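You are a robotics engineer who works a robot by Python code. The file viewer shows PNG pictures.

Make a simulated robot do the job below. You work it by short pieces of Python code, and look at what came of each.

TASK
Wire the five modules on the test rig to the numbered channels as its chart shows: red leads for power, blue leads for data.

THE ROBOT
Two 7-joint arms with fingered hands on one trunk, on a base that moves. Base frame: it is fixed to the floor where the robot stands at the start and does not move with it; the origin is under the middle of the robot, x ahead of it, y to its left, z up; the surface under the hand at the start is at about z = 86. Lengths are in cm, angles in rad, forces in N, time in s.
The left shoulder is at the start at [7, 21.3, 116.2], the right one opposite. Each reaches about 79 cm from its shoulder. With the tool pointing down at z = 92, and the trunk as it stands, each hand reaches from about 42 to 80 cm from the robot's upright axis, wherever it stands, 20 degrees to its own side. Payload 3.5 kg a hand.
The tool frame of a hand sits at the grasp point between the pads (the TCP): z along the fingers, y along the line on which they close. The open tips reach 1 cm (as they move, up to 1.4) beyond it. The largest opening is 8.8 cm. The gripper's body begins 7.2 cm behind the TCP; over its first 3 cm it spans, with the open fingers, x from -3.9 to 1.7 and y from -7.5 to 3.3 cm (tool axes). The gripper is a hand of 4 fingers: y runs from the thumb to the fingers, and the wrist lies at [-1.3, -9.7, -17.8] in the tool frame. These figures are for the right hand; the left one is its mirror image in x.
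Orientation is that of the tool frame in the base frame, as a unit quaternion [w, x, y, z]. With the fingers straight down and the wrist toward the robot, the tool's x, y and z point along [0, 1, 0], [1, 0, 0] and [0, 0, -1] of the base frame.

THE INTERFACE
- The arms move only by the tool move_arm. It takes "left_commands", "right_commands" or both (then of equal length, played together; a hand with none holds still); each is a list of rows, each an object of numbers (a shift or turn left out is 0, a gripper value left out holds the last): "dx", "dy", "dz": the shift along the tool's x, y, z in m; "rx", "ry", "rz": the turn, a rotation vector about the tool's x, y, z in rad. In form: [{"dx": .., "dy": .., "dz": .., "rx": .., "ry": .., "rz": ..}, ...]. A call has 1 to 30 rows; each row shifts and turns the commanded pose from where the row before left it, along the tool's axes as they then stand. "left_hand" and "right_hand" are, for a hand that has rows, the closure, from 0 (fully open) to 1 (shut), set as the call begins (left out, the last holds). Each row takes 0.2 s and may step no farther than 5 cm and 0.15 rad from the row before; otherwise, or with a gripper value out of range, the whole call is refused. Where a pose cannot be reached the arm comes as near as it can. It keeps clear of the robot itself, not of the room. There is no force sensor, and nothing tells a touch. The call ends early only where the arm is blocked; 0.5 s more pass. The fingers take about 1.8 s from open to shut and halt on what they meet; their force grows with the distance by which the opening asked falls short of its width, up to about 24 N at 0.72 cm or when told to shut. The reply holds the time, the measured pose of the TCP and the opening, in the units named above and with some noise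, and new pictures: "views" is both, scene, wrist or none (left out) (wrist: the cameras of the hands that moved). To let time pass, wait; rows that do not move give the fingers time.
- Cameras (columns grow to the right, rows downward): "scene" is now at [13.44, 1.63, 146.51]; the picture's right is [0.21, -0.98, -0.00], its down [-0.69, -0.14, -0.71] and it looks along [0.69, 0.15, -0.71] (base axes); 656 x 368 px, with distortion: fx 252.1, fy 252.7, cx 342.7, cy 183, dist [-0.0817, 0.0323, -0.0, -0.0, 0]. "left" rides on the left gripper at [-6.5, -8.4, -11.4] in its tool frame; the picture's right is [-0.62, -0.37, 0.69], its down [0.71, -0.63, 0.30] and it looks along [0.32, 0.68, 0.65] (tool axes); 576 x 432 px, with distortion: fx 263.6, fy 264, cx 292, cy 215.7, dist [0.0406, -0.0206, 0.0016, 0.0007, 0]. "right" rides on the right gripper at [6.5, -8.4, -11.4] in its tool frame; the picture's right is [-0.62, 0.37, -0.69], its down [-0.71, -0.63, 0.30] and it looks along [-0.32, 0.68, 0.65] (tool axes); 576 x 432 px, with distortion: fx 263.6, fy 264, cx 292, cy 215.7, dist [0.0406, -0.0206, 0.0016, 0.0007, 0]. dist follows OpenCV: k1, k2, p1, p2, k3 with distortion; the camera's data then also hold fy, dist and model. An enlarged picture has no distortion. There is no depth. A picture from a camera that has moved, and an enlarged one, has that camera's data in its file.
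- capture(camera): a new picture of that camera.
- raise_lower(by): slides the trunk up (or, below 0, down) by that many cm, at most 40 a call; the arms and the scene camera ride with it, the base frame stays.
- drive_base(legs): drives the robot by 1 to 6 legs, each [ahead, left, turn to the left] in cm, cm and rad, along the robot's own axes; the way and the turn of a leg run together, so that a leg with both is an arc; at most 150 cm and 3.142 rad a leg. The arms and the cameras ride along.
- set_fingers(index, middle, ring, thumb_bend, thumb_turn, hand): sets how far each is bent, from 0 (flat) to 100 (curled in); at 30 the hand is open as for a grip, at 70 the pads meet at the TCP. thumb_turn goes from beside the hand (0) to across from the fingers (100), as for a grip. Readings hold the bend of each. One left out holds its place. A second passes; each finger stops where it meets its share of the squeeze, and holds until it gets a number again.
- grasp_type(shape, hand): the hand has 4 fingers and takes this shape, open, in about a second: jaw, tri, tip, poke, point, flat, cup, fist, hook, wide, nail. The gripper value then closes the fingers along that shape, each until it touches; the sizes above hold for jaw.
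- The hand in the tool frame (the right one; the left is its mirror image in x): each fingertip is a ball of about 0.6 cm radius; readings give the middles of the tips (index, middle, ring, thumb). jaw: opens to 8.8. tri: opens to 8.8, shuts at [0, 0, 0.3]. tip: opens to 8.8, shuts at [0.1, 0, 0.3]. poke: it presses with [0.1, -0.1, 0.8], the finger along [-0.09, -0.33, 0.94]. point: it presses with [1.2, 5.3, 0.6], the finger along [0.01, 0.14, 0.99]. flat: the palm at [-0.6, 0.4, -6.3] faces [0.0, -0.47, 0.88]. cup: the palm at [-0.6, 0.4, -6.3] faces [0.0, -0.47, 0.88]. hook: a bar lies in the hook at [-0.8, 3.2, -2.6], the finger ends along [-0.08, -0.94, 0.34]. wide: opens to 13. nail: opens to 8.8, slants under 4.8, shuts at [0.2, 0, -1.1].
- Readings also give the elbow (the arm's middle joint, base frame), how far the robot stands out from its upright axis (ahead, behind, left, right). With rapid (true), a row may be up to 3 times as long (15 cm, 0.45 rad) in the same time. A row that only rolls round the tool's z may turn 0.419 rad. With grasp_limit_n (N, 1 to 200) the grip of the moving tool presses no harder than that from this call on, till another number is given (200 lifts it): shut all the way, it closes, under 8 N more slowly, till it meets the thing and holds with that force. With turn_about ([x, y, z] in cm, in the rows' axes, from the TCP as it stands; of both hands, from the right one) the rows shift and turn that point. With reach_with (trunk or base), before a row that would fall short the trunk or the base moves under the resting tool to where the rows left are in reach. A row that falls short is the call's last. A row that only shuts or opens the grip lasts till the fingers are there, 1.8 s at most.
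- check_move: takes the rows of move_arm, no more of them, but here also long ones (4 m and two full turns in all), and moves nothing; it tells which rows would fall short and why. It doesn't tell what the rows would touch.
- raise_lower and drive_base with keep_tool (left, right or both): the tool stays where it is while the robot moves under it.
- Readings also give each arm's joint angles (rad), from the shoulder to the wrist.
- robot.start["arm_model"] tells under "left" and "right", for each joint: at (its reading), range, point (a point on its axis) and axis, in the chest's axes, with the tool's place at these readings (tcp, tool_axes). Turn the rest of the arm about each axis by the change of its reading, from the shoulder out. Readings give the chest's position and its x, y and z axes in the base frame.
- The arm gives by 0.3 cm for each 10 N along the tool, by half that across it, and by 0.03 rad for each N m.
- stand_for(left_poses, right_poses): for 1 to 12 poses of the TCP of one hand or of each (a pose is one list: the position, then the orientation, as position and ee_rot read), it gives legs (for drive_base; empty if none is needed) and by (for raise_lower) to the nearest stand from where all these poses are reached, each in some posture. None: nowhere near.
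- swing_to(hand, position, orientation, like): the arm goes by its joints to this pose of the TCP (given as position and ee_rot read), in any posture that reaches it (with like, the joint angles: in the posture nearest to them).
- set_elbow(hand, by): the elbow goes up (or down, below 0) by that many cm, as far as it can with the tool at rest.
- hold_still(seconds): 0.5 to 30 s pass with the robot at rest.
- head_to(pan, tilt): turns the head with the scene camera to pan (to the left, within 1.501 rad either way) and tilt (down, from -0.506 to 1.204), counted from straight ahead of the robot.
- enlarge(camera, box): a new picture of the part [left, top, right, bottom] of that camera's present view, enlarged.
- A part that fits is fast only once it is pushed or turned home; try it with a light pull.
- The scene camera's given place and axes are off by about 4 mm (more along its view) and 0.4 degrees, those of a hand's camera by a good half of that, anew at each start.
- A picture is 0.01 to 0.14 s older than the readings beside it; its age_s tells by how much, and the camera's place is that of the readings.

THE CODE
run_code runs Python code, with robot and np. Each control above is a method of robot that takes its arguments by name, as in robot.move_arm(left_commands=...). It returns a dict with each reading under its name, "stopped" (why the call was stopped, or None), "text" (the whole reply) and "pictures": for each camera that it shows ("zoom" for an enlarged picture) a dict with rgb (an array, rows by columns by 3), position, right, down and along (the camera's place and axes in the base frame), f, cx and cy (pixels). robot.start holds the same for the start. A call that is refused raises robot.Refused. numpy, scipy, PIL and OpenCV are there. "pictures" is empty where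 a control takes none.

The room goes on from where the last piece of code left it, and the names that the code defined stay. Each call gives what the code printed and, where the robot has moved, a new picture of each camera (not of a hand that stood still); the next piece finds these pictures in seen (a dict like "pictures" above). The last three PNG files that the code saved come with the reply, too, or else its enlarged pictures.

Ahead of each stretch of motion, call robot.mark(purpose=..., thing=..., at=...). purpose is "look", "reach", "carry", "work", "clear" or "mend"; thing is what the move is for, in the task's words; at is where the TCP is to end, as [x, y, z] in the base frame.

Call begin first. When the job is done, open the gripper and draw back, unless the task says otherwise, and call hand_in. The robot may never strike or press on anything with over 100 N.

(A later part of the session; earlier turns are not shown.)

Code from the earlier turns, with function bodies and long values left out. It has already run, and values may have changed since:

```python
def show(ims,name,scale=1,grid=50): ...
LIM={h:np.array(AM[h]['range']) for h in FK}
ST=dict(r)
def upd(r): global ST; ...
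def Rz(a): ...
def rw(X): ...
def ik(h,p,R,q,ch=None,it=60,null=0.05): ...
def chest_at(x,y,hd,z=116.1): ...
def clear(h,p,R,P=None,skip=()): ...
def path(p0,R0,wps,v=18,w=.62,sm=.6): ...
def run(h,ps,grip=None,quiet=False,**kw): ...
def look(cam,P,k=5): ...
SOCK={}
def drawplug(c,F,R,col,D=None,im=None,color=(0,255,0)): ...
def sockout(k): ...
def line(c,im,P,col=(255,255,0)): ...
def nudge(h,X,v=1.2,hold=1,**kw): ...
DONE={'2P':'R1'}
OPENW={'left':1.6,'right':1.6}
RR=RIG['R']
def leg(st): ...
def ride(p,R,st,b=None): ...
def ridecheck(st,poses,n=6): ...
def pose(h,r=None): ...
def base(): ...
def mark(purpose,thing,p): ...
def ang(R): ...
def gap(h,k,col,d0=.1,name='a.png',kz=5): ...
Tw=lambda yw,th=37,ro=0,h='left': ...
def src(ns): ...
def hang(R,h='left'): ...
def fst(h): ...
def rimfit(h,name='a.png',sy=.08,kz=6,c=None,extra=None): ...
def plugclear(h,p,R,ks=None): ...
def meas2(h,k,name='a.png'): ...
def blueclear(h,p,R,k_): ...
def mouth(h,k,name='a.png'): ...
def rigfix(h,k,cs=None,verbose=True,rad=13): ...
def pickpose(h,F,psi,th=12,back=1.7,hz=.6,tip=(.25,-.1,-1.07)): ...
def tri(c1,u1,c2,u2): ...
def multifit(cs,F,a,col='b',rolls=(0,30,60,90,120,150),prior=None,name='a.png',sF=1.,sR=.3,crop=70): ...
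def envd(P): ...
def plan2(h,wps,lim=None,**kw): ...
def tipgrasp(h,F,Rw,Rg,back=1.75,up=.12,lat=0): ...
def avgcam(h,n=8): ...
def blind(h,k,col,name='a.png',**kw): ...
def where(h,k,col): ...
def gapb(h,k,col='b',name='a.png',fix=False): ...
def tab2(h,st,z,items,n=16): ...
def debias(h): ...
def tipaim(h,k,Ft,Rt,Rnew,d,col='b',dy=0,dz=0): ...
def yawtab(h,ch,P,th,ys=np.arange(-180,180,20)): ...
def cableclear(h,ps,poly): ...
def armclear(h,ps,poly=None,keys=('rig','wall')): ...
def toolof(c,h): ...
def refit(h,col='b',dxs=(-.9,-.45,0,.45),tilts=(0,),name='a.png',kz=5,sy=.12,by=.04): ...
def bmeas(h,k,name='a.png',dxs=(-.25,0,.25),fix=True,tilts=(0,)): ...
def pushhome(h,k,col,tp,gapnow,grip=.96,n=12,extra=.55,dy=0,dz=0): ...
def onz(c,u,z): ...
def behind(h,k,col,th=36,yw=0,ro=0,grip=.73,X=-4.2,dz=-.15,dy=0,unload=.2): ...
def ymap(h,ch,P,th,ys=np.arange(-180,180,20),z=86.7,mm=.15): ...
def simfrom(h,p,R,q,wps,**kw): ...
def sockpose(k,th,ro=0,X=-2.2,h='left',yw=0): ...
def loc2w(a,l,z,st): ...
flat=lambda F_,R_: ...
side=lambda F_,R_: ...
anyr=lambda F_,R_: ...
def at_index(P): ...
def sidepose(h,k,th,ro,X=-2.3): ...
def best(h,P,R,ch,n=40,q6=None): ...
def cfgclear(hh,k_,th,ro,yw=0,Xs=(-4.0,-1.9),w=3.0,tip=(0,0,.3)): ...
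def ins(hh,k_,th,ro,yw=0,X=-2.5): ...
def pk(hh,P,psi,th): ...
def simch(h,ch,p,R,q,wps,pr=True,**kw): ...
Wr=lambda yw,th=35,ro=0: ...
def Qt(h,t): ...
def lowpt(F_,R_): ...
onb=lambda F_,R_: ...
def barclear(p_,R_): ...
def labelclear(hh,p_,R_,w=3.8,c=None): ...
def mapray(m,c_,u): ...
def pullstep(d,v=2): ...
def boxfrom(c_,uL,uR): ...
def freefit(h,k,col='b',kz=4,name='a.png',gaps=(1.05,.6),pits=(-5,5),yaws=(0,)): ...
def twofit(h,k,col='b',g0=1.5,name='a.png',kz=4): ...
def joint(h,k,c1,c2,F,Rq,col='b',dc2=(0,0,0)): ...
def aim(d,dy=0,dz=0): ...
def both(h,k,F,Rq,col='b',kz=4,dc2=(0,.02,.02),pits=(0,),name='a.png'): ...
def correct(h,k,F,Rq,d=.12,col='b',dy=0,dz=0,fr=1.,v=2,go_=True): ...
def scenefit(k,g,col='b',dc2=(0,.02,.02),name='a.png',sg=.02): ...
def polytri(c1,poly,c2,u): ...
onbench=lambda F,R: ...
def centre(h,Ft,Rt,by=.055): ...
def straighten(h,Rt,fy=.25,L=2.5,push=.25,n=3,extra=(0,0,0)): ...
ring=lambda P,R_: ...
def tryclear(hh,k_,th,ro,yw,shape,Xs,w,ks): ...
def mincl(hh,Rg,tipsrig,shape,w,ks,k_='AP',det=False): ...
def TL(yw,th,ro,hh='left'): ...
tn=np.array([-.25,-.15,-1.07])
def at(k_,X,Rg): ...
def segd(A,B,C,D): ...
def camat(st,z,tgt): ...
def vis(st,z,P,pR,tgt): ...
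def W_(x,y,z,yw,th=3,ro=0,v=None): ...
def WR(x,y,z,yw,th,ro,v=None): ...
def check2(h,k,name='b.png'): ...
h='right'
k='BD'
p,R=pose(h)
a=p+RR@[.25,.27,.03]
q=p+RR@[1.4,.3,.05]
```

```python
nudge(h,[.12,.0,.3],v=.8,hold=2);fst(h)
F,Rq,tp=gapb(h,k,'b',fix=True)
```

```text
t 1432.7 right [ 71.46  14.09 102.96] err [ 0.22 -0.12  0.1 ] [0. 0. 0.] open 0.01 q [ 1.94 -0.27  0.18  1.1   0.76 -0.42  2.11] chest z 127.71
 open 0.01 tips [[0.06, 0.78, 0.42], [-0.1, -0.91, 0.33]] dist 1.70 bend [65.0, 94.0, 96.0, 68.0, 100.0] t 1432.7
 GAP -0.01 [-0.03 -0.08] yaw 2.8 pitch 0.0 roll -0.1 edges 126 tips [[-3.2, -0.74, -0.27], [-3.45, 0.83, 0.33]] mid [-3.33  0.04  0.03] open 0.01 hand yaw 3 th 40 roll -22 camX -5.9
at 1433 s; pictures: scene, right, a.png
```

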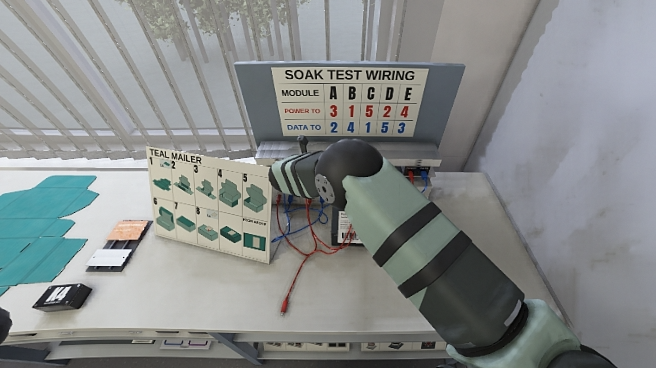

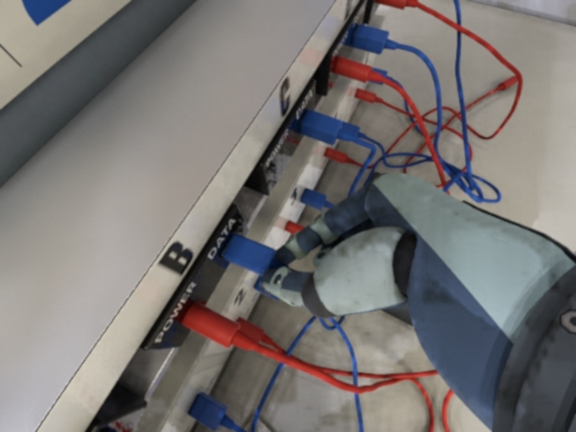

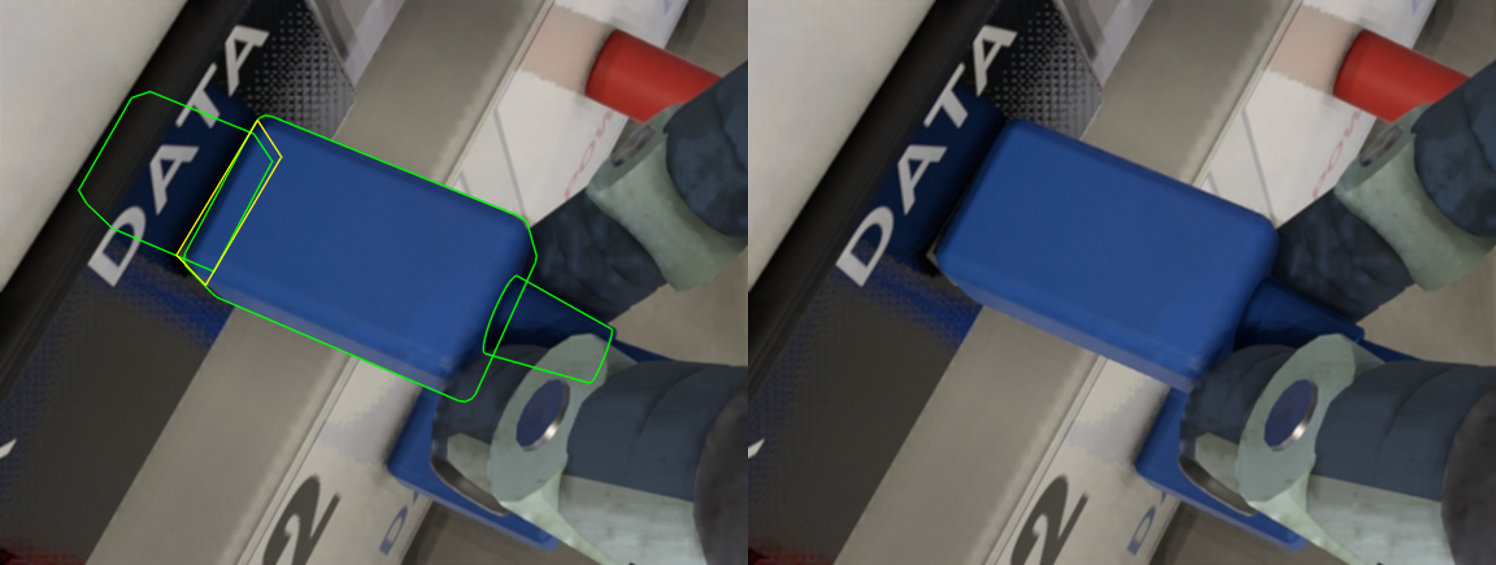

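```python
p,R=pose(h);a=p+RR@[.12,.1,0];b=a+RR@[-1.45,-.05,0]
mark('work','press and light pull on the blue plug in module B data',p)
run(h,[(a,R)]*2+path(a,R,[(b,R)],v=2.2,sm=.2));F,Rq,x=gap(h,k,'b')
```

```text
t 1434.5 right [ 70.77  13.94 102.99] err [ 0.64 -0.07  0.03] [ 0.2  0.6 -0.1] open 0.01 q [ 1.97 -0.27  0.2   1.17  0.78 -0.38  2.14] chest z 127.63
 GAP -0.01 [0.02 0.  ] yaw -0.2 pitch 0.3 roll -0.3 edges 131 tips [[-3.76, -0.76, -0.07], [-4.06, 0.67, 0.59]] mid [-3.91 -0.05  0.26] open 0.01
at 1434 s; pictures: scene, right, a.png
```

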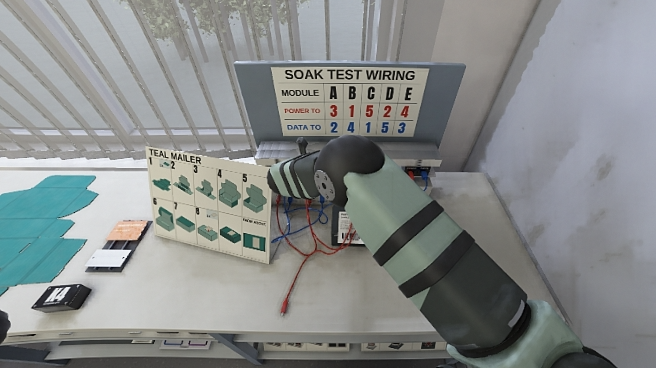

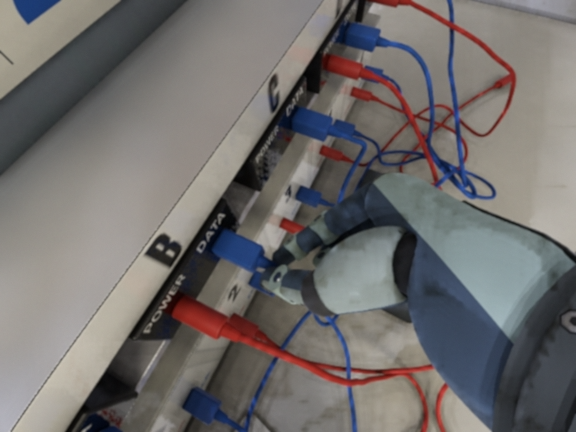

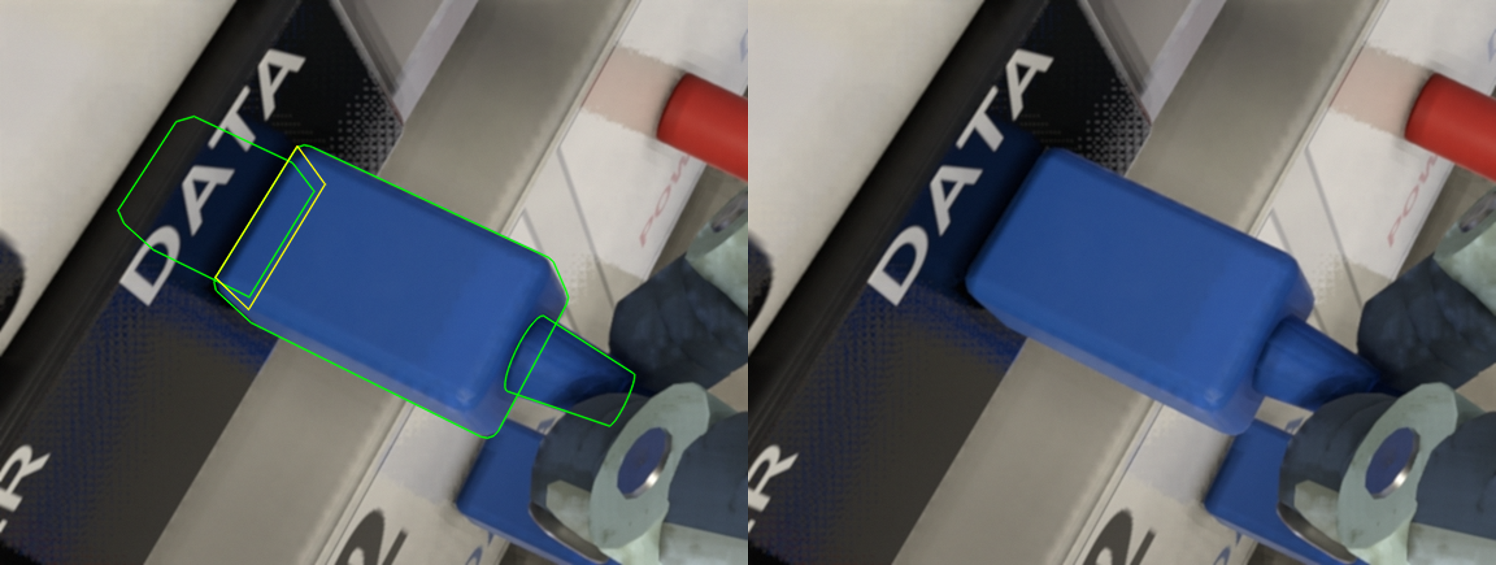

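```python
DONE['BD']='B'
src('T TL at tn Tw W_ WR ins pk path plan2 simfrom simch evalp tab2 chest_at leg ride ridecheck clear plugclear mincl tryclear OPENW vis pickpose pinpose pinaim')
```

```text
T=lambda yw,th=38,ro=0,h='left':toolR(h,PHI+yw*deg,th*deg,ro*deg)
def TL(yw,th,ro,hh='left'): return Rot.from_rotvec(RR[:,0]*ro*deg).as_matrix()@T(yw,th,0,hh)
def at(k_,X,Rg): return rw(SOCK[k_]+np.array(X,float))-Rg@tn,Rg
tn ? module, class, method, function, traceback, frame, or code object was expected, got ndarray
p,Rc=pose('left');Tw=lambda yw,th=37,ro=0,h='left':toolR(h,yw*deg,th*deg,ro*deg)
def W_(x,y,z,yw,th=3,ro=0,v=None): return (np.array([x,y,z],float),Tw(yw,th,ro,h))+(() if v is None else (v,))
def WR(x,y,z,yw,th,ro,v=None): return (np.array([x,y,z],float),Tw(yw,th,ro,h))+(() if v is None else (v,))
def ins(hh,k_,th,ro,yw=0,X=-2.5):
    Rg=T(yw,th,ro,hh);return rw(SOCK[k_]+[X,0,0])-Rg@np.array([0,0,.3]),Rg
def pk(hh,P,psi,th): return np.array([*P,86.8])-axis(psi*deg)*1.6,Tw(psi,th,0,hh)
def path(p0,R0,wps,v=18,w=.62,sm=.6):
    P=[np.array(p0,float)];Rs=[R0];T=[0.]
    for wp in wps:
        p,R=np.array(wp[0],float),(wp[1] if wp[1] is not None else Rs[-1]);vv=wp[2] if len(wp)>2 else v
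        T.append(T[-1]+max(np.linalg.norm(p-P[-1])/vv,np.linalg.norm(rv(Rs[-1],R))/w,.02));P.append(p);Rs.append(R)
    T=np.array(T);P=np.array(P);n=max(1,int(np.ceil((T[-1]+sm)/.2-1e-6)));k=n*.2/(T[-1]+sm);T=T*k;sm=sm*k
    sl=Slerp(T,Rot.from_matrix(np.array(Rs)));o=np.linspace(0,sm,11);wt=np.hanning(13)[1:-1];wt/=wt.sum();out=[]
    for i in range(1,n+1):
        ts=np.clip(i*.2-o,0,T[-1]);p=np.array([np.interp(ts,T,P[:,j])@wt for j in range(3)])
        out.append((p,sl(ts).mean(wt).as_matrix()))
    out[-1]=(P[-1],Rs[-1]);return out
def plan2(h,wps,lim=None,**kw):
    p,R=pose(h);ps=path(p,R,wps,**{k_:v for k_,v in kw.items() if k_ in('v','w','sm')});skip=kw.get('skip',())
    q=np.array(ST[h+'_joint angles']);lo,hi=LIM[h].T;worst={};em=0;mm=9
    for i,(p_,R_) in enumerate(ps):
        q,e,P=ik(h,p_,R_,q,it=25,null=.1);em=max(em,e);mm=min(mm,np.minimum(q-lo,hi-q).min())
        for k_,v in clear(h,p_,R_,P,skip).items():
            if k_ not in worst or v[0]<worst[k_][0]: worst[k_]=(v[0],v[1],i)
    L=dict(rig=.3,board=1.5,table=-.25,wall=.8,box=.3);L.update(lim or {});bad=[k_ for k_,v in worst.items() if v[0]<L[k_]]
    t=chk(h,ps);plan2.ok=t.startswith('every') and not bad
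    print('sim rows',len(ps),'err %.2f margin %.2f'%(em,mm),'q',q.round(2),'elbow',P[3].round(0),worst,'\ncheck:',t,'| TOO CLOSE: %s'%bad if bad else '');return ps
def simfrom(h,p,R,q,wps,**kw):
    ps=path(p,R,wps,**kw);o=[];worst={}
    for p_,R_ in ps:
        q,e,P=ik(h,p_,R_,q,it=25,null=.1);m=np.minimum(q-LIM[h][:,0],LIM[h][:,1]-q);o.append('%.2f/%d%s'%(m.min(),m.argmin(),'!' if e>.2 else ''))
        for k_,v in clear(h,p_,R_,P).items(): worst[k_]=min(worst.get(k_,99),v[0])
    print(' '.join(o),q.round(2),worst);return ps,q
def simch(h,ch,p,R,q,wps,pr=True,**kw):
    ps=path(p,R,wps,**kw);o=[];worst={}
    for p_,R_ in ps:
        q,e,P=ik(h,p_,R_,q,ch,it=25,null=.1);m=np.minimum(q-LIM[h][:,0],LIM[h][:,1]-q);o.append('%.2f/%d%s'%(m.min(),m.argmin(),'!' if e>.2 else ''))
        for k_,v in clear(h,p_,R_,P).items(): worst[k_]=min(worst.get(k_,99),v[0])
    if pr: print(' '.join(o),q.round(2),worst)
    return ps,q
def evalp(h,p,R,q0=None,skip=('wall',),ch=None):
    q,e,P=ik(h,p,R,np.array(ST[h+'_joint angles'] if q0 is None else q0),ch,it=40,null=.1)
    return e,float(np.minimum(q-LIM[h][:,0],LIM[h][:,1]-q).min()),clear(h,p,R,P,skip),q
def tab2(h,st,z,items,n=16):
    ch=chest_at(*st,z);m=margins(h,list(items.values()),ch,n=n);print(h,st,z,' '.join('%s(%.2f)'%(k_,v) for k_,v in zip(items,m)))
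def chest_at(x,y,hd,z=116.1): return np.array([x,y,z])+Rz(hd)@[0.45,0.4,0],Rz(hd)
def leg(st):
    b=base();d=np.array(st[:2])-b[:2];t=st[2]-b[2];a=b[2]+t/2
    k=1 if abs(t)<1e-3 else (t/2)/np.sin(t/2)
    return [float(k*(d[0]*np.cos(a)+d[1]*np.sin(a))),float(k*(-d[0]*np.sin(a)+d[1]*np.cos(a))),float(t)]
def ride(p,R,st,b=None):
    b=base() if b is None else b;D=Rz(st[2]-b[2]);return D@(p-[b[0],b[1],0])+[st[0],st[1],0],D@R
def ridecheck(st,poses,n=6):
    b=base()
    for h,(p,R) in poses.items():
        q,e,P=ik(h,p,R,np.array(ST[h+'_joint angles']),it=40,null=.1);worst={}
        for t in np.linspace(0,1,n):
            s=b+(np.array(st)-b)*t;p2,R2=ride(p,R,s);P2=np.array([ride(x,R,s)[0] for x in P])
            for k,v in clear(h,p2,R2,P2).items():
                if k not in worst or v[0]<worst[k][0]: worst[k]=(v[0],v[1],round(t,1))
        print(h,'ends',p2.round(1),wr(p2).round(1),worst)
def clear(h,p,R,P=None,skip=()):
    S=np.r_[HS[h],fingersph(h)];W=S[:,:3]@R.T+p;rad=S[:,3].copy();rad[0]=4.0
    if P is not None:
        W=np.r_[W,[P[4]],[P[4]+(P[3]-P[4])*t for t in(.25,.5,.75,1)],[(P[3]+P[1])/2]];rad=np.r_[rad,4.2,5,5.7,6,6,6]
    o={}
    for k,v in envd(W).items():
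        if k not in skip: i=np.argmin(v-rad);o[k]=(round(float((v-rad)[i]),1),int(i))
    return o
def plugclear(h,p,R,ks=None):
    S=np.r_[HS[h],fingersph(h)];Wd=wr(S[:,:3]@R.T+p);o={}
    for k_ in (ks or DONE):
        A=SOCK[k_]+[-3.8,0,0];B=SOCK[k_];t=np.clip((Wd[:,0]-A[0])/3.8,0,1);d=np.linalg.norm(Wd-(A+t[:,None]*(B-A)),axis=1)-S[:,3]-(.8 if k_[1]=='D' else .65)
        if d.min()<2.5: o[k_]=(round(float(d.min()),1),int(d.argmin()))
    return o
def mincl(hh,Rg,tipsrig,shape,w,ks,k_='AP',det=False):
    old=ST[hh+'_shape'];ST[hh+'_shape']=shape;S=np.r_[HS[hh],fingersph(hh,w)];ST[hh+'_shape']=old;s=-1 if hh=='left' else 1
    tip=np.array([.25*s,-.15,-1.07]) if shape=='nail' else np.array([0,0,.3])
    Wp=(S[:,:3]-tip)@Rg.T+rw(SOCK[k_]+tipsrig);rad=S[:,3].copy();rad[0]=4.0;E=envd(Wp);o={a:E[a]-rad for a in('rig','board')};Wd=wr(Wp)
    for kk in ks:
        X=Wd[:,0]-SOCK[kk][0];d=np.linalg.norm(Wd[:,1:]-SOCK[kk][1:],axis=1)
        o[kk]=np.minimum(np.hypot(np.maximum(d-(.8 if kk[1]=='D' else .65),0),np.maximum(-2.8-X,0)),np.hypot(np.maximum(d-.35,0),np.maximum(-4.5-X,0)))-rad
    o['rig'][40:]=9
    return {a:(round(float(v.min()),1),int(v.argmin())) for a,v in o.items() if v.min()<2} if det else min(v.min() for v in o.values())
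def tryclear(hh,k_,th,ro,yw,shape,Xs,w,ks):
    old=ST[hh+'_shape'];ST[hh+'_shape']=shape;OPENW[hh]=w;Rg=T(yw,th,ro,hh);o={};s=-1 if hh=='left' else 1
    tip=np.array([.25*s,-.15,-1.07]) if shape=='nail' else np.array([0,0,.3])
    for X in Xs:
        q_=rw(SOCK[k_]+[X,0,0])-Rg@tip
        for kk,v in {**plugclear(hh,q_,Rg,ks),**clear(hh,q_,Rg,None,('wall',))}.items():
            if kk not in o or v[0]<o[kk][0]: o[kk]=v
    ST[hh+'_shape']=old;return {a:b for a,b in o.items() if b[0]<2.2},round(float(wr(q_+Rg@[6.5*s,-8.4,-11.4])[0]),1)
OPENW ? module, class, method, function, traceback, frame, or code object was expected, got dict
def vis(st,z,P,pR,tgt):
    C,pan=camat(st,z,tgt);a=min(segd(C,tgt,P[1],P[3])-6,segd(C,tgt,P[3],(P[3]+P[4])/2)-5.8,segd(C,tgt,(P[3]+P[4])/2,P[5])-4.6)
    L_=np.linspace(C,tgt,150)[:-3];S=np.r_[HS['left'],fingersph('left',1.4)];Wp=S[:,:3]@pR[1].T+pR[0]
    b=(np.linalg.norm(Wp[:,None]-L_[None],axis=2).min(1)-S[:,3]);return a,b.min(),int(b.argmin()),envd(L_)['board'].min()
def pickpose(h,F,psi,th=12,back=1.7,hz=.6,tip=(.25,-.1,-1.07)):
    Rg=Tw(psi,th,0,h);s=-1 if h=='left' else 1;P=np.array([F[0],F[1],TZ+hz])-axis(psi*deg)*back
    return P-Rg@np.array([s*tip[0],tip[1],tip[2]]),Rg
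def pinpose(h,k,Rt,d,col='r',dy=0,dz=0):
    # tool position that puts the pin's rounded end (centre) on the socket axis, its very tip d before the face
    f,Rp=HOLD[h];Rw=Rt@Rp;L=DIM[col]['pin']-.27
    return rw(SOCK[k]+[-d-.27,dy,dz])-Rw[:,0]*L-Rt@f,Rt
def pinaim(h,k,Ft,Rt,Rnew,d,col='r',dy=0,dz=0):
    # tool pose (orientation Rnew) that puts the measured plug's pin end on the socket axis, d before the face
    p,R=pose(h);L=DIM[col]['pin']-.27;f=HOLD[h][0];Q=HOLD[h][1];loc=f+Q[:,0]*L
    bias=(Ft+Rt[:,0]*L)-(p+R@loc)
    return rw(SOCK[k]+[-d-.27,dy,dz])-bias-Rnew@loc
at 1434 s; pictures: none, as the robot has not moved
```

```python
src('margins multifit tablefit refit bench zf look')
print(LIM['left'].round(2).tolist(),np.round(ST['left_joint angles'],2),pose('left')[0],hang(pose('left')[1],'left'),tn)
c=look('scene',[np.array([37.,19.5,86.6])],14)
Fq=multifit([c],np.array([35.5,19.5,86.65]),np.array([-1.,0,0]),col='r',prior=onbench)
print(Fq[0],ang(Fq[1]))
```

```text
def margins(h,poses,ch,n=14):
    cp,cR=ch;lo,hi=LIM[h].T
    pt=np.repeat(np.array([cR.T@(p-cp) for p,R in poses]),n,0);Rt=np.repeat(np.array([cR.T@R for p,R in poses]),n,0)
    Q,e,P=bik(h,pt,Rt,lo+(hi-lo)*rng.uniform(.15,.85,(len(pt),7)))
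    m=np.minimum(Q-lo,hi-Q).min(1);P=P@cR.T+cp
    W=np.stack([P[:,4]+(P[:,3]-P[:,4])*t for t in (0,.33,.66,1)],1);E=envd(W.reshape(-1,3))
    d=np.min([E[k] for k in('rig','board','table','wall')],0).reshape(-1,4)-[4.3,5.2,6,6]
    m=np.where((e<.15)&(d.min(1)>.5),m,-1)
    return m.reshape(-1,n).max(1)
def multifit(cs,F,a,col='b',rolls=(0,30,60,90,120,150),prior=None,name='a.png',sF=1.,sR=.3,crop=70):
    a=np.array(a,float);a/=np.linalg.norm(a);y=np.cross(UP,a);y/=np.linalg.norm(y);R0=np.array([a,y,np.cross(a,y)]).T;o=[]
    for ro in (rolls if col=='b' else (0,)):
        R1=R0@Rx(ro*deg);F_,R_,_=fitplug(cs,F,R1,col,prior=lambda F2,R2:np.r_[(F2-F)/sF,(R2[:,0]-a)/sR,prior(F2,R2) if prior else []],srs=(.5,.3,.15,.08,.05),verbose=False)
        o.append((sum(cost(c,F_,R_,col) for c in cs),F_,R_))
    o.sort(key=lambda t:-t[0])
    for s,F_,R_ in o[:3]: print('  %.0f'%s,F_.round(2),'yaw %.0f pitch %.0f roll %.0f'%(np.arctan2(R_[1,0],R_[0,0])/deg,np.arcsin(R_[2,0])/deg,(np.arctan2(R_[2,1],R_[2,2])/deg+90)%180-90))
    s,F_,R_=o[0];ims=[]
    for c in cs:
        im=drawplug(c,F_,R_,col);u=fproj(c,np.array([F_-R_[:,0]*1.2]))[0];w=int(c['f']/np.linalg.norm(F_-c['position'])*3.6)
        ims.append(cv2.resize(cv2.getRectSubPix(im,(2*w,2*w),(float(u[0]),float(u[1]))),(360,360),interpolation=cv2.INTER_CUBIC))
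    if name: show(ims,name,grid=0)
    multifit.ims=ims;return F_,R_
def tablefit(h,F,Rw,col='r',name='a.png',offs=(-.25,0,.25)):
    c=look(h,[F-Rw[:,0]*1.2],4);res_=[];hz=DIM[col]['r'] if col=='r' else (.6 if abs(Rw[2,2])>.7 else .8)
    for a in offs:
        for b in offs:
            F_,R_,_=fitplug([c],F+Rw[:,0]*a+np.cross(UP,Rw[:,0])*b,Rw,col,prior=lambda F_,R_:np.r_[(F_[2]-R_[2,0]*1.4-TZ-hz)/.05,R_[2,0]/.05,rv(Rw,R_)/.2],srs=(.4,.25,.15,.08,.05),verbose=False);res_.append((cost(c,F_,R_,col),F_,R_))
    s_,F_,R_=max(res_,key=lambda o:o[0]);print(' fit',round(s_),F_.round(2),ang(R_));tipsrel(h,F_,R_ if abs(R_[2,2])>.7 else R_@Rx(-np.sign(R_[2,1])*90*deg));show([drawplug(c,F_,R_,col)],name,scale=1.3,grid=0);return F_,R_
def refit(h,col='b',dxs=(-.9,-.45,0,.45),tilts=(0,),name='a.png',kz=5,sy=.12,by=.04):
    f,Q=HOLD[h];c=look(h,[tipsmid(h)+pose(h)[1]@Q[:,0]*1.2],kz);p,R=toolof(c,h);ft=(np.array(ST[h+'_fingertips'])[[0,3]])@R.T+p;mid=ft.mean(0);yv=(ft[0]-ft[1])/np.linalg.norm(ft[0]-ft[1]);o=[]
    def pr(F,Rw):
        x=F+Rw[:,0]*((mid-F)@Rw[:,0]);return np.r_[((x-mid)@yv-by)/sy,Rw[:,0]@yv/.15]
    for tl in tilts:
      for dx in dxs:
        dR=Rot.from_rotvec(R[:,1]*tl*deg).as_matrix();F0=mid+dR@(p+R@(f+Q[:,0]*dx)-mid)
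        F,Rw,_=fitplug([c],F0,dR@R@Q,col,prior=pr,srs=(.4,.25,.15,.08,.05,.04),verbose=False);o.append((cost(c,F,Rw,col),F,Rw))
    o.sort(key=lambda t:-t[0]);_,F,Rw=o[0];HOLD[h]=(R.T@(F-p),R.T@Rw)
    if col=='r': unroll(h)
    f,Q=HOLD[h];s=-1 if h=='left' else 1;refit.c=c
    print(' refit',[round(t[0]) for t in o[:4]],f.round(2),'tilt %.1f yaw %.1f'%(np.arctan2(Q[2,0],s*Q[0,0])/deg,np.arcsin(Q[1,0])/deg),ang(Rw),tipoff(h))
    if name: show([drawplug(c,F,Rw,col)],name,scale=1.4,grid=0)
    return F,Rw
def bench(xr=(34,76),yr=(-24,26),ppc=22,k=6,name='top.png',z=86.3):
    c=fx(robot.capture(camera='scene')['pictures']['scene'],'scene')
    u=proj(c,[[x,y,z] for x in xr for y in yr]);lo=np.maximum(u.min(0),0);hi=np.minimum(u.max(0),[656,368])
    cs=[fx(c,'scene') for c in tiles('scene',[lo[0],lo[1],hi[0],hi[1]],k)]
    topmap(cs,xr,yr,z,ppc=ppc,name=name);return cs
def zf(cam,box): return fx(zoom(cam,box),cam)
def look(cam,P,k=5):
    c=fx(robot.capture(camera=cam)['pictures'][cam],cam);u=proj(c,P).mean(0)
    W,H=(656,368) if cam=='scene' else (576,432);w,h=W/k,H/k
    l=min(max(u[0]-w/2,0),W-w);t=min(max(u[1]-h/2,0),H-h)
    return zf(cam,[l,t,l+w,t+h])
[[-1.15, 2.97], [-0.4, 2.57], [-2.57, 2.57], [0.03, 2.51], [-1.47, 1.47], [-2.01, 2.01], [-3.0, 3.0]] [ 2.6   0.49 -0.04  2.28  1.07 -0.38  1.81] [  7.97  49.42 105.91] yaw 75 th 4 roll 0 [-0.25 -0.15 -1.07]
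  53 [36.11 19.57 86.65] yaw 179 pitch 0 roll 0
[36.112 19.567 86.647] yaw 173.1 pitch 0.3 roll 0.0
at 1434 s; pictures: a.png
```

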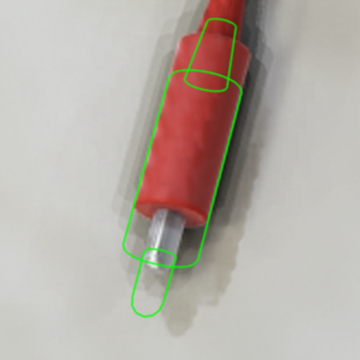

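```python
F2,R2=multifit([c],np.array([36.9,19.55,86.65]),np.array([-1.,0,0]),col='r',prior=onbench,sF=.3)
h='left';pL,RL=pose('left');qL=np.array(ST['left_joint angles'])
items={'R2b':pickpose(h,F2,179,th=11,back=2.0),'AP':at('AP',[-3,0,0],TL(4,2,-20)),'APb':at('AP',[-3.3,0,0],TL(4,-6,-20)),'R4a':pickpose(h,[58.5,-34],-118,th=11),'CP':ins(h,'CP',30,-32)}
for st in [(8,-11,-.22),(8,-11,0),(4,-8,-.2),(4,-4,-.2),(8,-4,-.3),(4,0,-.3),(8,4,-.4),(0,-8,0),(4,-11,0)]:
    for z in (118,127):
        tab2(h,st,z,items,n=24)
```

```text
93 [36.75 19.55 86.65] yaw 179 pitch -0 roll 0
left (8, -11, -0.22) 118 R2b(0.48) AP(0.74) APb(0.78) R4a(0.48) CP(0.58)
left (8, -11, -0.22) 127 R2b(0.68) AP(0.74) APb(0.83) R4a(0.45) CP(0.75)
left (8, -11, 0) 118 R2b(0.58) AP(0.56) APb(0.49) R4a(0.15) CP(0.55)
left (8, -11, 0) 127 R2b(0.77) AP(0.60) APb(0.45) R4a(0.08) CP(0.55)
left (4, -8, -0.2) 118 R2b(0.55) AP(0.72) APb(0.54) R4a(0.28) CP(0.64)
left (4, -8, -0.2) 127 R2b(0.74) AP(0.75) APb(0.55) R4a(0.19) CP(0.68)
left (4, -4, -0.2) 118 R2b(0.47) AP(0.66) APb(0.64) R4a(0.09) CP(0.60)
left (4, -4, -0.2) 127 R2b(0.68) AP(0.72) APb(0.67) R4a(-1.00) CP(0.62)
left (8, -4, -0.3) 118 R2b(0.29) AP(0.64) APb(0.73) R4a(0.34) CP(0.57)
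left (8, -4, -0.3) 127 R2b(0.53) AP(0.71) APb(0.82) R4a(0.29) CP(0.68)
left (4, 0, -0.3) 118 R2b(0.36) AP(0.71) APb(0.69) R4a(0.08) CP(0.53)
left (4, 0, -0.3) 127 R2b(0.57) AP(0.78) APb(0.70) R4a(-1.00) CP(0.65)
left (8, 4, -0.4) 118 R2b(0.13) AP(0.57) APb(0.62) R4a(0.16) CP(0.56)
left (8, 4, -0.4) 127 R2b(0.38) AP(0.73) APb(0.79) R4a(-1.00) CP(0.68)
left (0, -8, 0) 118 R2b(0.81) AP(-1.00) APb(-1.00) R4a(-1.00) CP(0.26)
left (0, -8, 0) 127 R2b(0.99) AP(-1.00) APb(-1.00) R4a(-1.00) CP(0.28)
left (4, -11, 0) 118 R2b(0.71) AP(-1.00) APb(-1.00) R4a(0.04) CP(0.49)
left (4, -11, 0) 127 R2b(0.89) AP(-1.00) APb(-1.00) R4a(-1.00) CP(0.53)
at 1434 s; pictures: a.png
```

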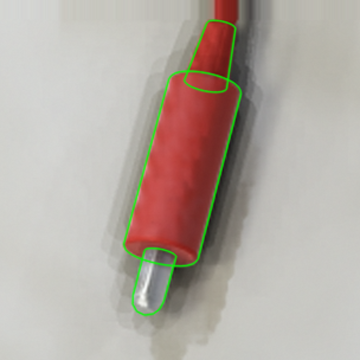

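```python
st=(8,-11,-.22);h='left'
p1,R1=ride(pL,RL,st);print(p1.round(1),hang(R1,'left'))
ch=chest_at(*st,127.5)
pg,Rg=pickpose(h,F2,179,th=11,back=2.0);pa,Ra=at('AP',[-5,0,0],TL(4,2,-20))
for nm,yaws in (('ccw',(80,130)),('cw',(-40,-110))):
    print(nm)
    w=[W_(30,22,102,yaws[0],5),W_(34,20,96,yaws[1],8),(pg+[0,0,3],Rg),(pg,Rg)]
    ps,q=simch(h,ch,p1,R1,qL,w)
    back=[(pg+[0,0,6],Rg),W_(44,17,98,yaws[1],8),W_(54,17,101,yaws[0],5),W_(62,19,103,10,2,-10),(pa,Ra)]
    ps,q=simch(h,ch,pg,Rg,q,back)
ridecheck(st,{'left':(pL,RL)})
print(pose('right')[0],hang(pose('right')[1],'right'))
```

```text
[ 44.9  25.2 105.9] yaw 34 th 4 roll 0
ccw
0.25/3 0.23/3 0.19/3 0.14/3 0.10/3 0.06/3 0.01/3 0.01/3! 0.01/3 0.06/3 0.12/3 0.07/6 0.01/6! 0.01/6! 0.01/6! 0.01/6! 0.01/0! 0.01/0! 0.01/0! 0.01/0! 0.01/0! 0.01/0! 0.01/0! 0.01/6! 0.01/6! [ 2.78  2.12  0.25  1.7   1.46 -0.12  2.99] {'rig': 19.2, 'board': 7.0, 'table': -0.1, 'wall': 63.5, 'box': 15.6}
0.01/6! 0.01/6! 0.01/6! 0.01/6! 0.01/6! 0.01/0! 0.01/0! 0.01/0! 0.01/0! 0.01/0! 0.01/0! 0.01/0! 0.01/0! 0.01/0! 0.01/0! 0.01/0! 0.01/0! 0.01/0! 0.01/0! 0.01/0! 0.01/0! 0.01/0! 0.01/0! 0.01/0! 0.01/0! 0.01/0! 0.01/0! 0.01/0! 0.01/0! 0.01/0! 0.01/0! 0.01/0! [ 2.96  1.93 -0.28  1.54  1.46  0.64  0.82] {'rig': 3.3, 'board': -2.1, 'table': 0.2, 'wall': 62.0, 'box': 11.2}
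cw
0.25/3 0.19/3 0.09/3 0.01/3! 0.01/3! 0.01/3! 0.01/3! 0.01/3! 0.01/0! 0.01/0! 0.01/0! 0.01/0! 0.01/0! 0.01/3! 0.01/0! 0.01/3! 0.01/3! 0.01/3! 0.01/3! 0.01/3! 0.01/3! 0.01/3! 0.05/3 0.11/3 0.17/3 0.23/3 0.29/3 0.35/3 0.41/3 0.47/3 0.53/3 0.58/3 0.65/3 0.69/3 0.69/4 [ 1.83  0.75 -0.51  1.81 -0.77 -0.47 -2.05] {'rig': 19.2, 'board': 7.0, 'table': -0.1, 'wall': 50.2, 'box': 15.6}
0.69/4 0.64/3 0.57/3 0.52/3 0.48/3 0.44/3 0.40/3 0.35/3 0.30/3 0.25/3 0.19/3 0.14/3 0.09/3 0.05/3 0.03/3 0.01/3 0.01/3! 0.01/3! 0.01/3! 0.02/3 0.05/3 0.09/3 0.14/3 0.21/3 0.27/1 0.31/1 0.36/1 0.40/1 0.44/1 0.49/1 0.56/1 0.65/1 0.74/1 0.79/1 0.80/1 [ 2.11  0.39 -0.36  1.26  0.25 -0.76  1.28] {'rig': 3.3, 'board': -2.1, 'table': 0.2, 'wall': 50.1, 'box': 11.3}
left ends [ 44.9  25.2 105.9] [-28.7  22.5  19.8] {'rig': (19.1, 36, np.float64(1.0)), 'board': (9.2, 36, np.float64(1.0)), 'table': (20.3, 40, np.float64(0.6)), 'wall': (63.5, 49, np.float64(1.0)), 'box': (21.4, 44, np.float64(1.0))}
[ 70.77  13.94 102.99] yaw 9 th 41 roll -22
at 1434 s; pictures: none, as the robot has not moved
```

```python
h='right';p,R=pose(h);b=base()
Pk=np.array([b[0],b[1],0])+Rz(b[2])@[31,-16,109]
for yw,th,ro in ((35,30,25),(50,25,20),(20,30,30)):
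    wps=[(p+RR@[-1.2,0,1.0],R,5),(p+RR@[-6,-1,4],R),WR(52,3,109,(yw+9)/2,35,25),WR(*Pk,yw,th,ro)]
    OPENW['right']=2.4
    ps=plan2(h,wps);ridecheck(st,{'right':ps[-1]})
print(Pk,leg(st))
```

```text
sim rows 15 err 23.24 margin 0.01 q [ 2.6   0.38  1.06  2.5   1.13 -0.03  2.48] elbow [ 38. -17. 151.] {'rig': (4.1, 40, 0), 'board': (6.9, 24, 0), 'table': (15.5, 46, 0), 'wall': (34.3, 53, 14), 'box': (8.2, 46, 0)} 
check: right hand would fall short: row 11, 12, 13, 14 (row 11: joint 4 at its end (1 is at the shoulder); short by 1.6 cm and 0.035 rad; the last pose is in reach with the trun 
right ends [ 34.8 -33.4 109. ] [-44.8 -34.8  22.9] {'rig': (36.3, 40, np.float64(0.0)), 'board': (34.1, 43, np.float64(0.0)), 'table': (21.9, 46, np.float64(0.0)), 'wall': (9.8, 53, np.float64(1.0)), 'box': (21.7, 40, np.float64(0.0))}
sim rows 15 err 22.87 margin 0.01 q [ 2.62  0.48  1.01  2.5   1.13 -0.    2.05] elbow [ 39. -20. 151.] {'rig': (4.1, 40, 0), 'board': (6.9, 24, 0), 'table': (15.5, 46, 0), 'wall': (31.5, 53, 14), 'box': (8.2, 46, 0)} 
check: right hand would fall short: row 11, 12, 13, 14 (row 11: joint 4 at its end (1 is at the shoulder); short by 2.2 cm and 0.07 rad; the last pose is in reach with the trunk 
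right ends [ 34.8 -33.4 109. ] [-44.8 -34.8  22.9] {'rig': (35.3, 41, np.float64(0.0)), 'board': (34.5, 43, np.float64(0.0)), 'table': (22.3, 46, np.float64(0.0)), 'wall': (8.2, 53, np.float64(1.0)), 'box': (21.3, 40, np.float64(0.0))}
sim rows 15 err 20.12 margin 0.01 q [ 2.57  0.32  1.09  2.5   1.11 -0.1   2.77] elbow [ 38. -15. 151.] {'rig': (4.1, 40, 0), 'board': (6.9, 24, 0), 'table': (15.5, 46, 0), 'wall': (36.4, 53, 14), 'box': (8.2, 46, 0)} 
check: right hand would fall short: row 11, 12, 13, 14 (row 11: joint 4 at its end (1 is at the shoulder); short by 0.6 cm and 0.0 rad; the last pose is in reach with the trunk  
right ends [ 34.8 -33.4 109. ] [-44.8 -34.8  22.9] {'rig': (37.0, 40, np.float64(0.0)), 'board': (33.7, 43, np.float64(0.0)), 'table': (21.7, 46, np.float64(0.0)), 'wall': (10.9, 53, np.float64(1.0)), 'box': (22.0, 40, np.float64(0.0))}
[ 38.551  -1.598 109.   ] [3.1549896707143645, -9.566038986457833, -0.712]
at 1434 s; pictures: scene
```

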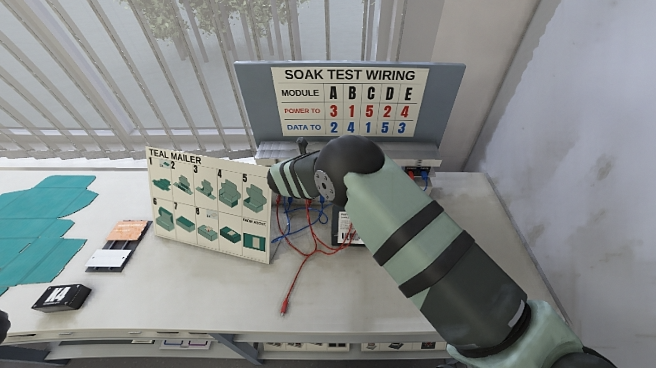

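```python
qR=np.array(ST['right_joint angles']);res=[]
for lx,ly,z in ((31,-16,100),(29,-20,100),(29,-20,104),(33,-20,102),(30,-24,100),(26,-24,98)):
    Pk=np.array([b[0],b[1],0])+Rz(b[2])@[lx,ly,z]
    for yw in (0,25,50):
        for th in (5,20):
            for ro in (0,15):
                Rk=Tw(yw,th,ro,h);q_,e,P=ik(h,Pk,Rk,qR,it=60,null=.1);m=np.minimum(q_-LIM[h][:,0],LIM[h][:,1]-q_).min()
                if e<.1:
                    p2,R2_=ride(Pk,Rk,st);P2=np.array([ride(x,Rk,st)[0] for x in P]);cl=clear(h,p2,R2_,P2)
                    res.append((round(m,2),lx,ly,z,yw,th,ro,cl['wall'][0],p2.round(0).tolist(),P2[3].round(0).tolist()))
for r in sorted(res,reverse=True)[:24]: print(r)
```

```text
(np.float64(0.29), 33, -20, 102, 0, 5, 0, 17.6, [36.0, -38.0, 102.0], [34.0, -34.0, 146.0])
(np.float64(0.23), 31, -16, 100, 0, 5, 0, 20.2, [35.0, -33.0, 100.0], [36.0, -32.0, 144.0])
(np.float64(0.21), 33, -20, 102, 0, 20, 0, 18.1, [36.0, -38.0, 102.0], [35.0, -31.0, 145.0])
(np.float64(0.17), 29, -20, 100, 0, 5, 0, 18.0, [32.0, -37.0, 100.0], [35.0, -34.0, 144.0])
(np.float64(0.16), 30, -24, 100, 0, 5, 0, 14.7, [32.0, -41.0, 100.0], [35.0, -36.0, 145.0])
(np.float64(0.14), 31, -16, 100, 25, 5, 0, 21.1, [35.0, -33.0, 100.0], [35.0, -29.0, 144.0])
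(np.float64(0.13), 33, -20, 102, 25, 5, 0, 16.7, [36.0, -38.0, 102.0], [33.0, -31.0, 147.0])
(np.float64(0.13), 33, -20, 102, 0, 5, 15, 13.3, [36.0, -38.0, 102.0], [31.0, -39.0, 148.0])
(np.float64(0.13), 31, -16, 100, 0, 20, 0, 22.3, [35.0, -33.0, 100.0], [36.0, -29.0, 142.0])
(np.float64(0.13), 31, -16, 100, 0, 5, 15, 15.8, [35.0, -33.0, 100.0], [34.0, -37.0, 146.0])
(np.float64(0.12), 29, -20, 104, 0, 5, 0, 18.1, [32.0, -37.0, 104.0], [32.0, -34.0, 148.0])
(np.float64(0.11), 29, -20, 100, 0, 20, 0, 19.4, [32.0, -37.0, 100.0], [37.0, -31.0, 142.0])
(np.float64(0.07), 31, -16, 100, 25, 20, 0, 21.4, [35.0, -33.0, 100.0], [37.0, -28.0, 140.0])
(np.float64(0.07), 31, -16, 100, 0, 20, 15, 17.3, [35.0, -33.0, 100.0], [36.0, -35.0, 142.0])
(np.float64(0.07), 30, -24, 100, 0, 20, 0, 15.3, [32.0, -41.0, 100.0], [36.0, -33.0, 143.0])
(np.float64(0.05), 26, -24, 98, 0, 5, 0, 16.0, [28.0, -40.0, 98.0], [36.0, -36.0, 143.0])
(np.float64(0.04), 31, -16, 100, 25, 5, 15, 19.0, [35.0, -33.0, 100.0], [33.0, -33.0, 147.0])
(np.float64(0.04), 29, -20, 104, 0, 20, 0, 19.4, [32.0, -37.0, 104.0], [34.0, -32.0, 146.0])
(np.float64(0.03), 33, -20, 102, 25, 5, 15, 16.1, [36.0, -38.0, 102.0], [31.0, -36.0, 149.0])
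(np.float64(0.03), 33, -20, 102, 0, 20, 15, 17.3, [36.0, -38.0, 102.0], [33.0, -35.0, 147.0])
(np.float64(0.03), 29, -20, 100, 25, 5, 0, 18.0, [32.0, -37.0, 100.0], [35.0, -31.0, 144.0])
(np.float64(0.01), 31, -16, 100, 50, 5, 0, 20.8, [35.0, -33.0, 100.0], [36.0, -30.0, 142.0])
(np.float64(0.01), 30, -24, 100, 0, 5, 15, 11.1, [32.0, -41.0, 100.0], [32.0, -41.0, 147.0])
at 1434 s; pictures: none, as the robot has not moved
```

```python
Pk=np.array([b[0],b[1],0])+Rz(b[2])@[31,-23,100];h='right';p,R=pose(h)
wps=[(p+RR@[-1.2,0,1.0],R,5),(p+RR@[-6,-1,3.5],R),WR(53,2,104,4,20,10),WR(*Pk,0,4,0)]
ps=plan2(h,wps);ridecheck(st,{'right':ps[-1]})
if plan2.ok:
    mark('clear','blue plug in module B data',Pk)
    run(h,[(p,R)]*3+ps,grip=.72)
```

```text
sim rows 15 err 0.00 margin 0.15 q [ 2.19  0.08  0.62  2.29  1.05 -0.43  2.3 ] elbow [ 43.  -6. 143.] {'rig': (4.1, 40, 0), 'board': (6.9, 24, 0), 'table': (14.1, 43, 14), 'wall': (40.9, 54, 13), 'box': (8.2, 46, 0)} 
check: every row is in reach 
right ends [ 33.2 -40.2 100. ] [-47.  -41.5  13.9] {'rig': (25.9, 36, np.float64(0.2)), 'board': (25.6, 36, np.float64(0.0)), 'table': (14.1, 43, np.float64(0.0)), 'wall': (15.3, 41, np.float64(1.0)), 'box': (15.4, 43, np.float64(0.0))}
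t 1439.1 right [41.67 -7.66 99.89] err [-0.19  0.11 -0.11] [ 0.2  0.  -0.5] open 2.67 q [ 2.28 -0.05  0.51  2.32  0.84 -0.44  2.34] chest z 127.43
at 1439 s; pictures: scene, right
```

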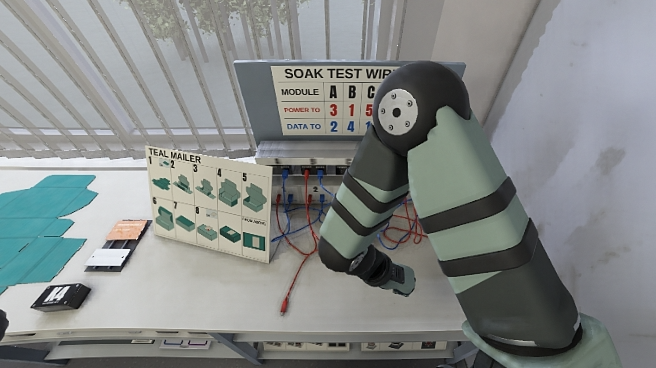

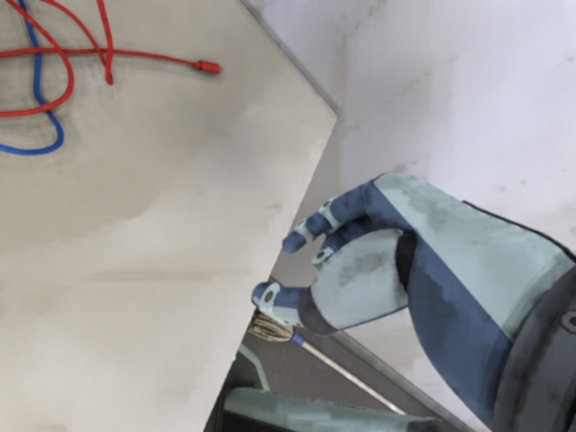

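```python
mark('reach','red lead of channel 3: stand for the left hand',[44.9,25.2,105.9])
r=upd(robot.drive_base(legs=[leg(st)]));print(r['stopped'],base())
r=upd(robot.head_to(pan=.72,tilt=.82));print(r['stopped'])
print(pose('left')[0],pose('right')[0],ST['chest position'])
```

```text
None [  8.47  -10.5    -0.226]
None
[ 45.05  25.29 106.03] [ 32.9  -40.04  99.86] [8.6, -10.6, 127.49]
at 1443 s; pictures: scene, right, left
```

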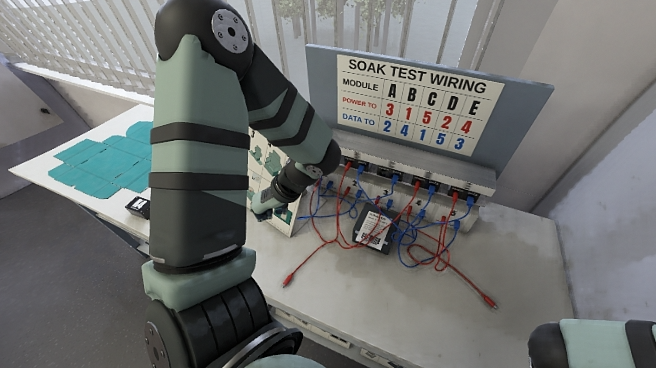

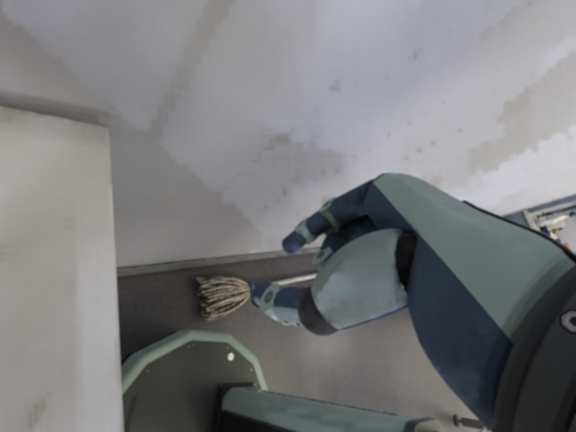

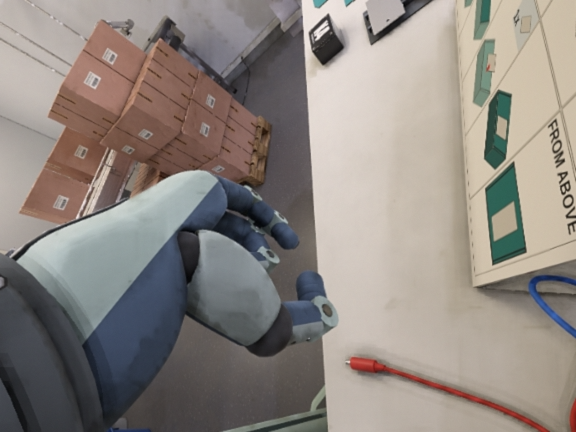

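```python
c=look('scene',[np.array([58.,8,90])],4);c2=look('scene',[np.array([62.,-15,90])],4)
show([c['rgb'],c2['rgb']],'b.png',scale=1.4,grid=0)
c=look('scene',[rw(SOCK['CP'])],20);im=c['rgb'].copy()
for kk in ('CP',): line(c,im,sockout(kk))
for kk in ('BD','CD'): im=drawplug(dict(c,rgb=im),rw(SOCK[kk]),RR,'b')
show([im,c['rgb']],'a.png',scale=1.4,grid=0)
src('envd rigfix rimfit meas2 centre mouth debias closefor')
```

```text
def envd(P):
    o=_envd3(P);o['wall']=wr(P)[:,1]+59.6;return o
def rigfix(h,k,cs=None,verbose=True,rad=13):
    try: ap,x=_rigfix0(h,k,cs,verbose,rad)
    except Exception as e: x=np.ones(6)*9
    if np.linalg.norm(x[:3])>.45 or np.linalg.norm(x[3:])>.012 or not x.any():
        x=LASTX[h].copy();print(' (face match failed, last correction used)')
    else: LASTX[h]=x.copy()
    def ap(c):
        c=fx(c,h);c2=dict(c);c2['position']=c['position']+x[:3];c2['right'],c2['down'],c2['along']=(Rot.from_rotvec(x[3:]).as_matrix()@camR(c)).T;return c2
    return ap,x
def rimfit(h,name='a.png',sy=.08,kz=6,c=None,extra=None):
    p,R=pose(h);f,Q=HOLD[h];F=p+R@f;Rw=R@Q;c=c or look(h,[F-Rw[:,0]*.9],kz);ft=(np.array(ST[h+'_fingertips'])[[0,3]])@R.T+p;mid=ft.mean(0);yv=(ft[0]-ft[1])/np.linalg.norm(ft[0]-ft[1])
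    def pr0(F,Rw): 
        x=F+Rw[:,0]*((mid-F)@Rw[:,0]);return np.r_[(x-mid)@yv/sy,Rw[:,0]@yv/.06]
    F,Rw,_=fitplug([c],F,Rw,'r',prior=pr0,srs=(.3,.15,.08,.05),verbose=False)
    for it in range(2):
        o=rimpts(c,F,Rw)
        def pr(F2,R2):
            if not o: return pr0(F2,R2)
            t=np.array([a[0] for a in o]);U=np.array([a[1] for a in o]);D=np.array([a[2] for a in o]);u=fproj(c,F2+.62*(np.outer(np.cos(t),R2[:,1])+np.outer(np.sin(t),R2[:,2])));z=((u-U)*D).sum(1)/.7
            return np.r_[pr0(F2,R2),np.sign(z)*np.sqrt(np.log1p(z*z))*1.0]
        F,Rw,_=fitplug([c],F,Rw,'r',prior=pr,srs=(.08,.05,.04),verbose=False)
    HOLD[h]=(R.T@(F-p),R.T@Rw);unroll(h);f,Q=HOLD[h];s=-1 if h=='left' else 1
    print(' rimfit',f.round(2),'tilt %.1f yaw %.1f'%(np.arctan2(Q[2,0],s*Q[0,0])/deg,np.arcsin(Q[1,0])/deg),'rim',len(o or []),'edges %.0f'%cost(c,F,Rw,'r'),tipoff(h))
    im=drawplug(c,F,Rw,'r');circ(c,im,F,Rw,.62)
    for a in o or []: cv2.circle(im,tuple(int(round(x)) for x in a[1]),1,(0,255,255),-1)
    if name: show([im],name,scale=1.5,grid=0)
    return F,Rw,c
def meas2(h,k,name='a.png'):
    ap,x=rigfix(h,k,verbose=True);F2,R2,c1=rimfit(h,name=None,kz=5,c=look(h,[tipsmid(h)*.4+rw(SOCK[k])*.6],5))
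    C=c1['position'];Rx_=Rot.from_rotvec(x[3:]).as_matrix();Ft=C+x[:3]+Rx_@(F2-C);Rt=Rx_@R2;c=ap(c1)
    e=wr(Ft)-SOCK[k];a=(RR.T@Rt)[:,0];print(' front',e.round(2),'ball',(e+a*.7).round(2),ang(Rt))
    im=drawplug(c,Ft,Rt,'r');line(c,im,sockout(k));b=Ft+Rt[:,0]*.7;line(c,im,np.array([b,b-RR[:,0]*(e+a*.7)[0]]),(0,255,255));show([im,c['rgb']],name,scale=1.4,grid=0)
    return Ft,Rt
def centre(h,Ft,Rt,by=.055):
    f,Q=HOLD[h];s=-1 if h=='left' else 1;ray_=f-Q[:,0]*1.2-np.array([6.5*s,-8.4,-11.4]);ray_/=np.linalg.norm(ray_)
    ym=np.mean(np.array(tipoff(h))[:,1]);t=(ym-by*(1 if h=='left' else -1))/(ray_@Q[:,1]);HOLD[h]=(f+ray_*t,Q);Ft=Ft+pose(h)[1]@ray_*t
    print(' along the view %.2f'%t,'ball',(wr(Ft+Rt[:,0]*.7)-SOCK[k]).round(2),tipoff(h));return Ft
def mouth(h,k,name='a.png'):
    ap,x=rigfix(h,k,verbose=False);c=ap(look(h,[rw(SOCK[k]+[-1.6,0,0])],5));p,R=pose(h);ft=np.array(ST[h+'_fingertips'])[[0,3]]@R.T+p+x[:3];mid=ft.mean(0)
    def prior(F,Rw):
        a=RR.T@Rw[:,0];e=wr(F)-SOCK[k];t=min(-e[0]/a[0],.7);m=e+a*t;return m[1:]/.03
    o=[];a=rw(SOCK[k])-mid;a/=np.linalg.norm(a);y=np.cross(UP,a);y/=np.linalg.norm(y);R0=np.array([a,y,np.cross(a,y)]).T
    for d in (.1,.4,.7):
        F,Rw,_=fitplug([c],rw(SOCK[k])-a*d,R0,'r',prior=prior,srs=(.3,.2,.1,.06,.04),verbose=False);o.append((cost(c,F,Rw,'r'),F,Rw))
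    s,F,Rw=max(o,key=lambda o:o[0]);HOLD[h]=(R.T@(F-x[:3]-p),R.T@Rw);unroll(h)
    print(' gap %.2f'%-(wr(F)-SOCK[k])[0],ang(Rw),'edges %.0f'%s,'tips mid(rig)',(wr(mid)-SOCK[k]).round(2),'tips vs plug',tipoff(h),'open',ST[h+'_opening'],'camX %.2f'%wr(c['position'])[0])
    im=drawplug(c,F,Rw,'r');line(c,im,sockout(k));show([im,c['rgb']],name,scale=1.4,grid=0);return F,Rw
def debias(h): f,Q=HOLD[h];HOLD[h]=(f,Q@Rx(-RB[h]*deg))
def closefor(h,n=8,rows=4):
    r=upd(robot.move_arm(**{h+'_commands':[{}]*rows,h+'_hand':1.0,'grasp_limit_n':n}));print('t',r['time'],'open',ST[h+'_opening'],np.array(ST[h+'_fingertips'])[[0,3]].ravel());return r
at 1443 s; pictures: b.png, a.png
```

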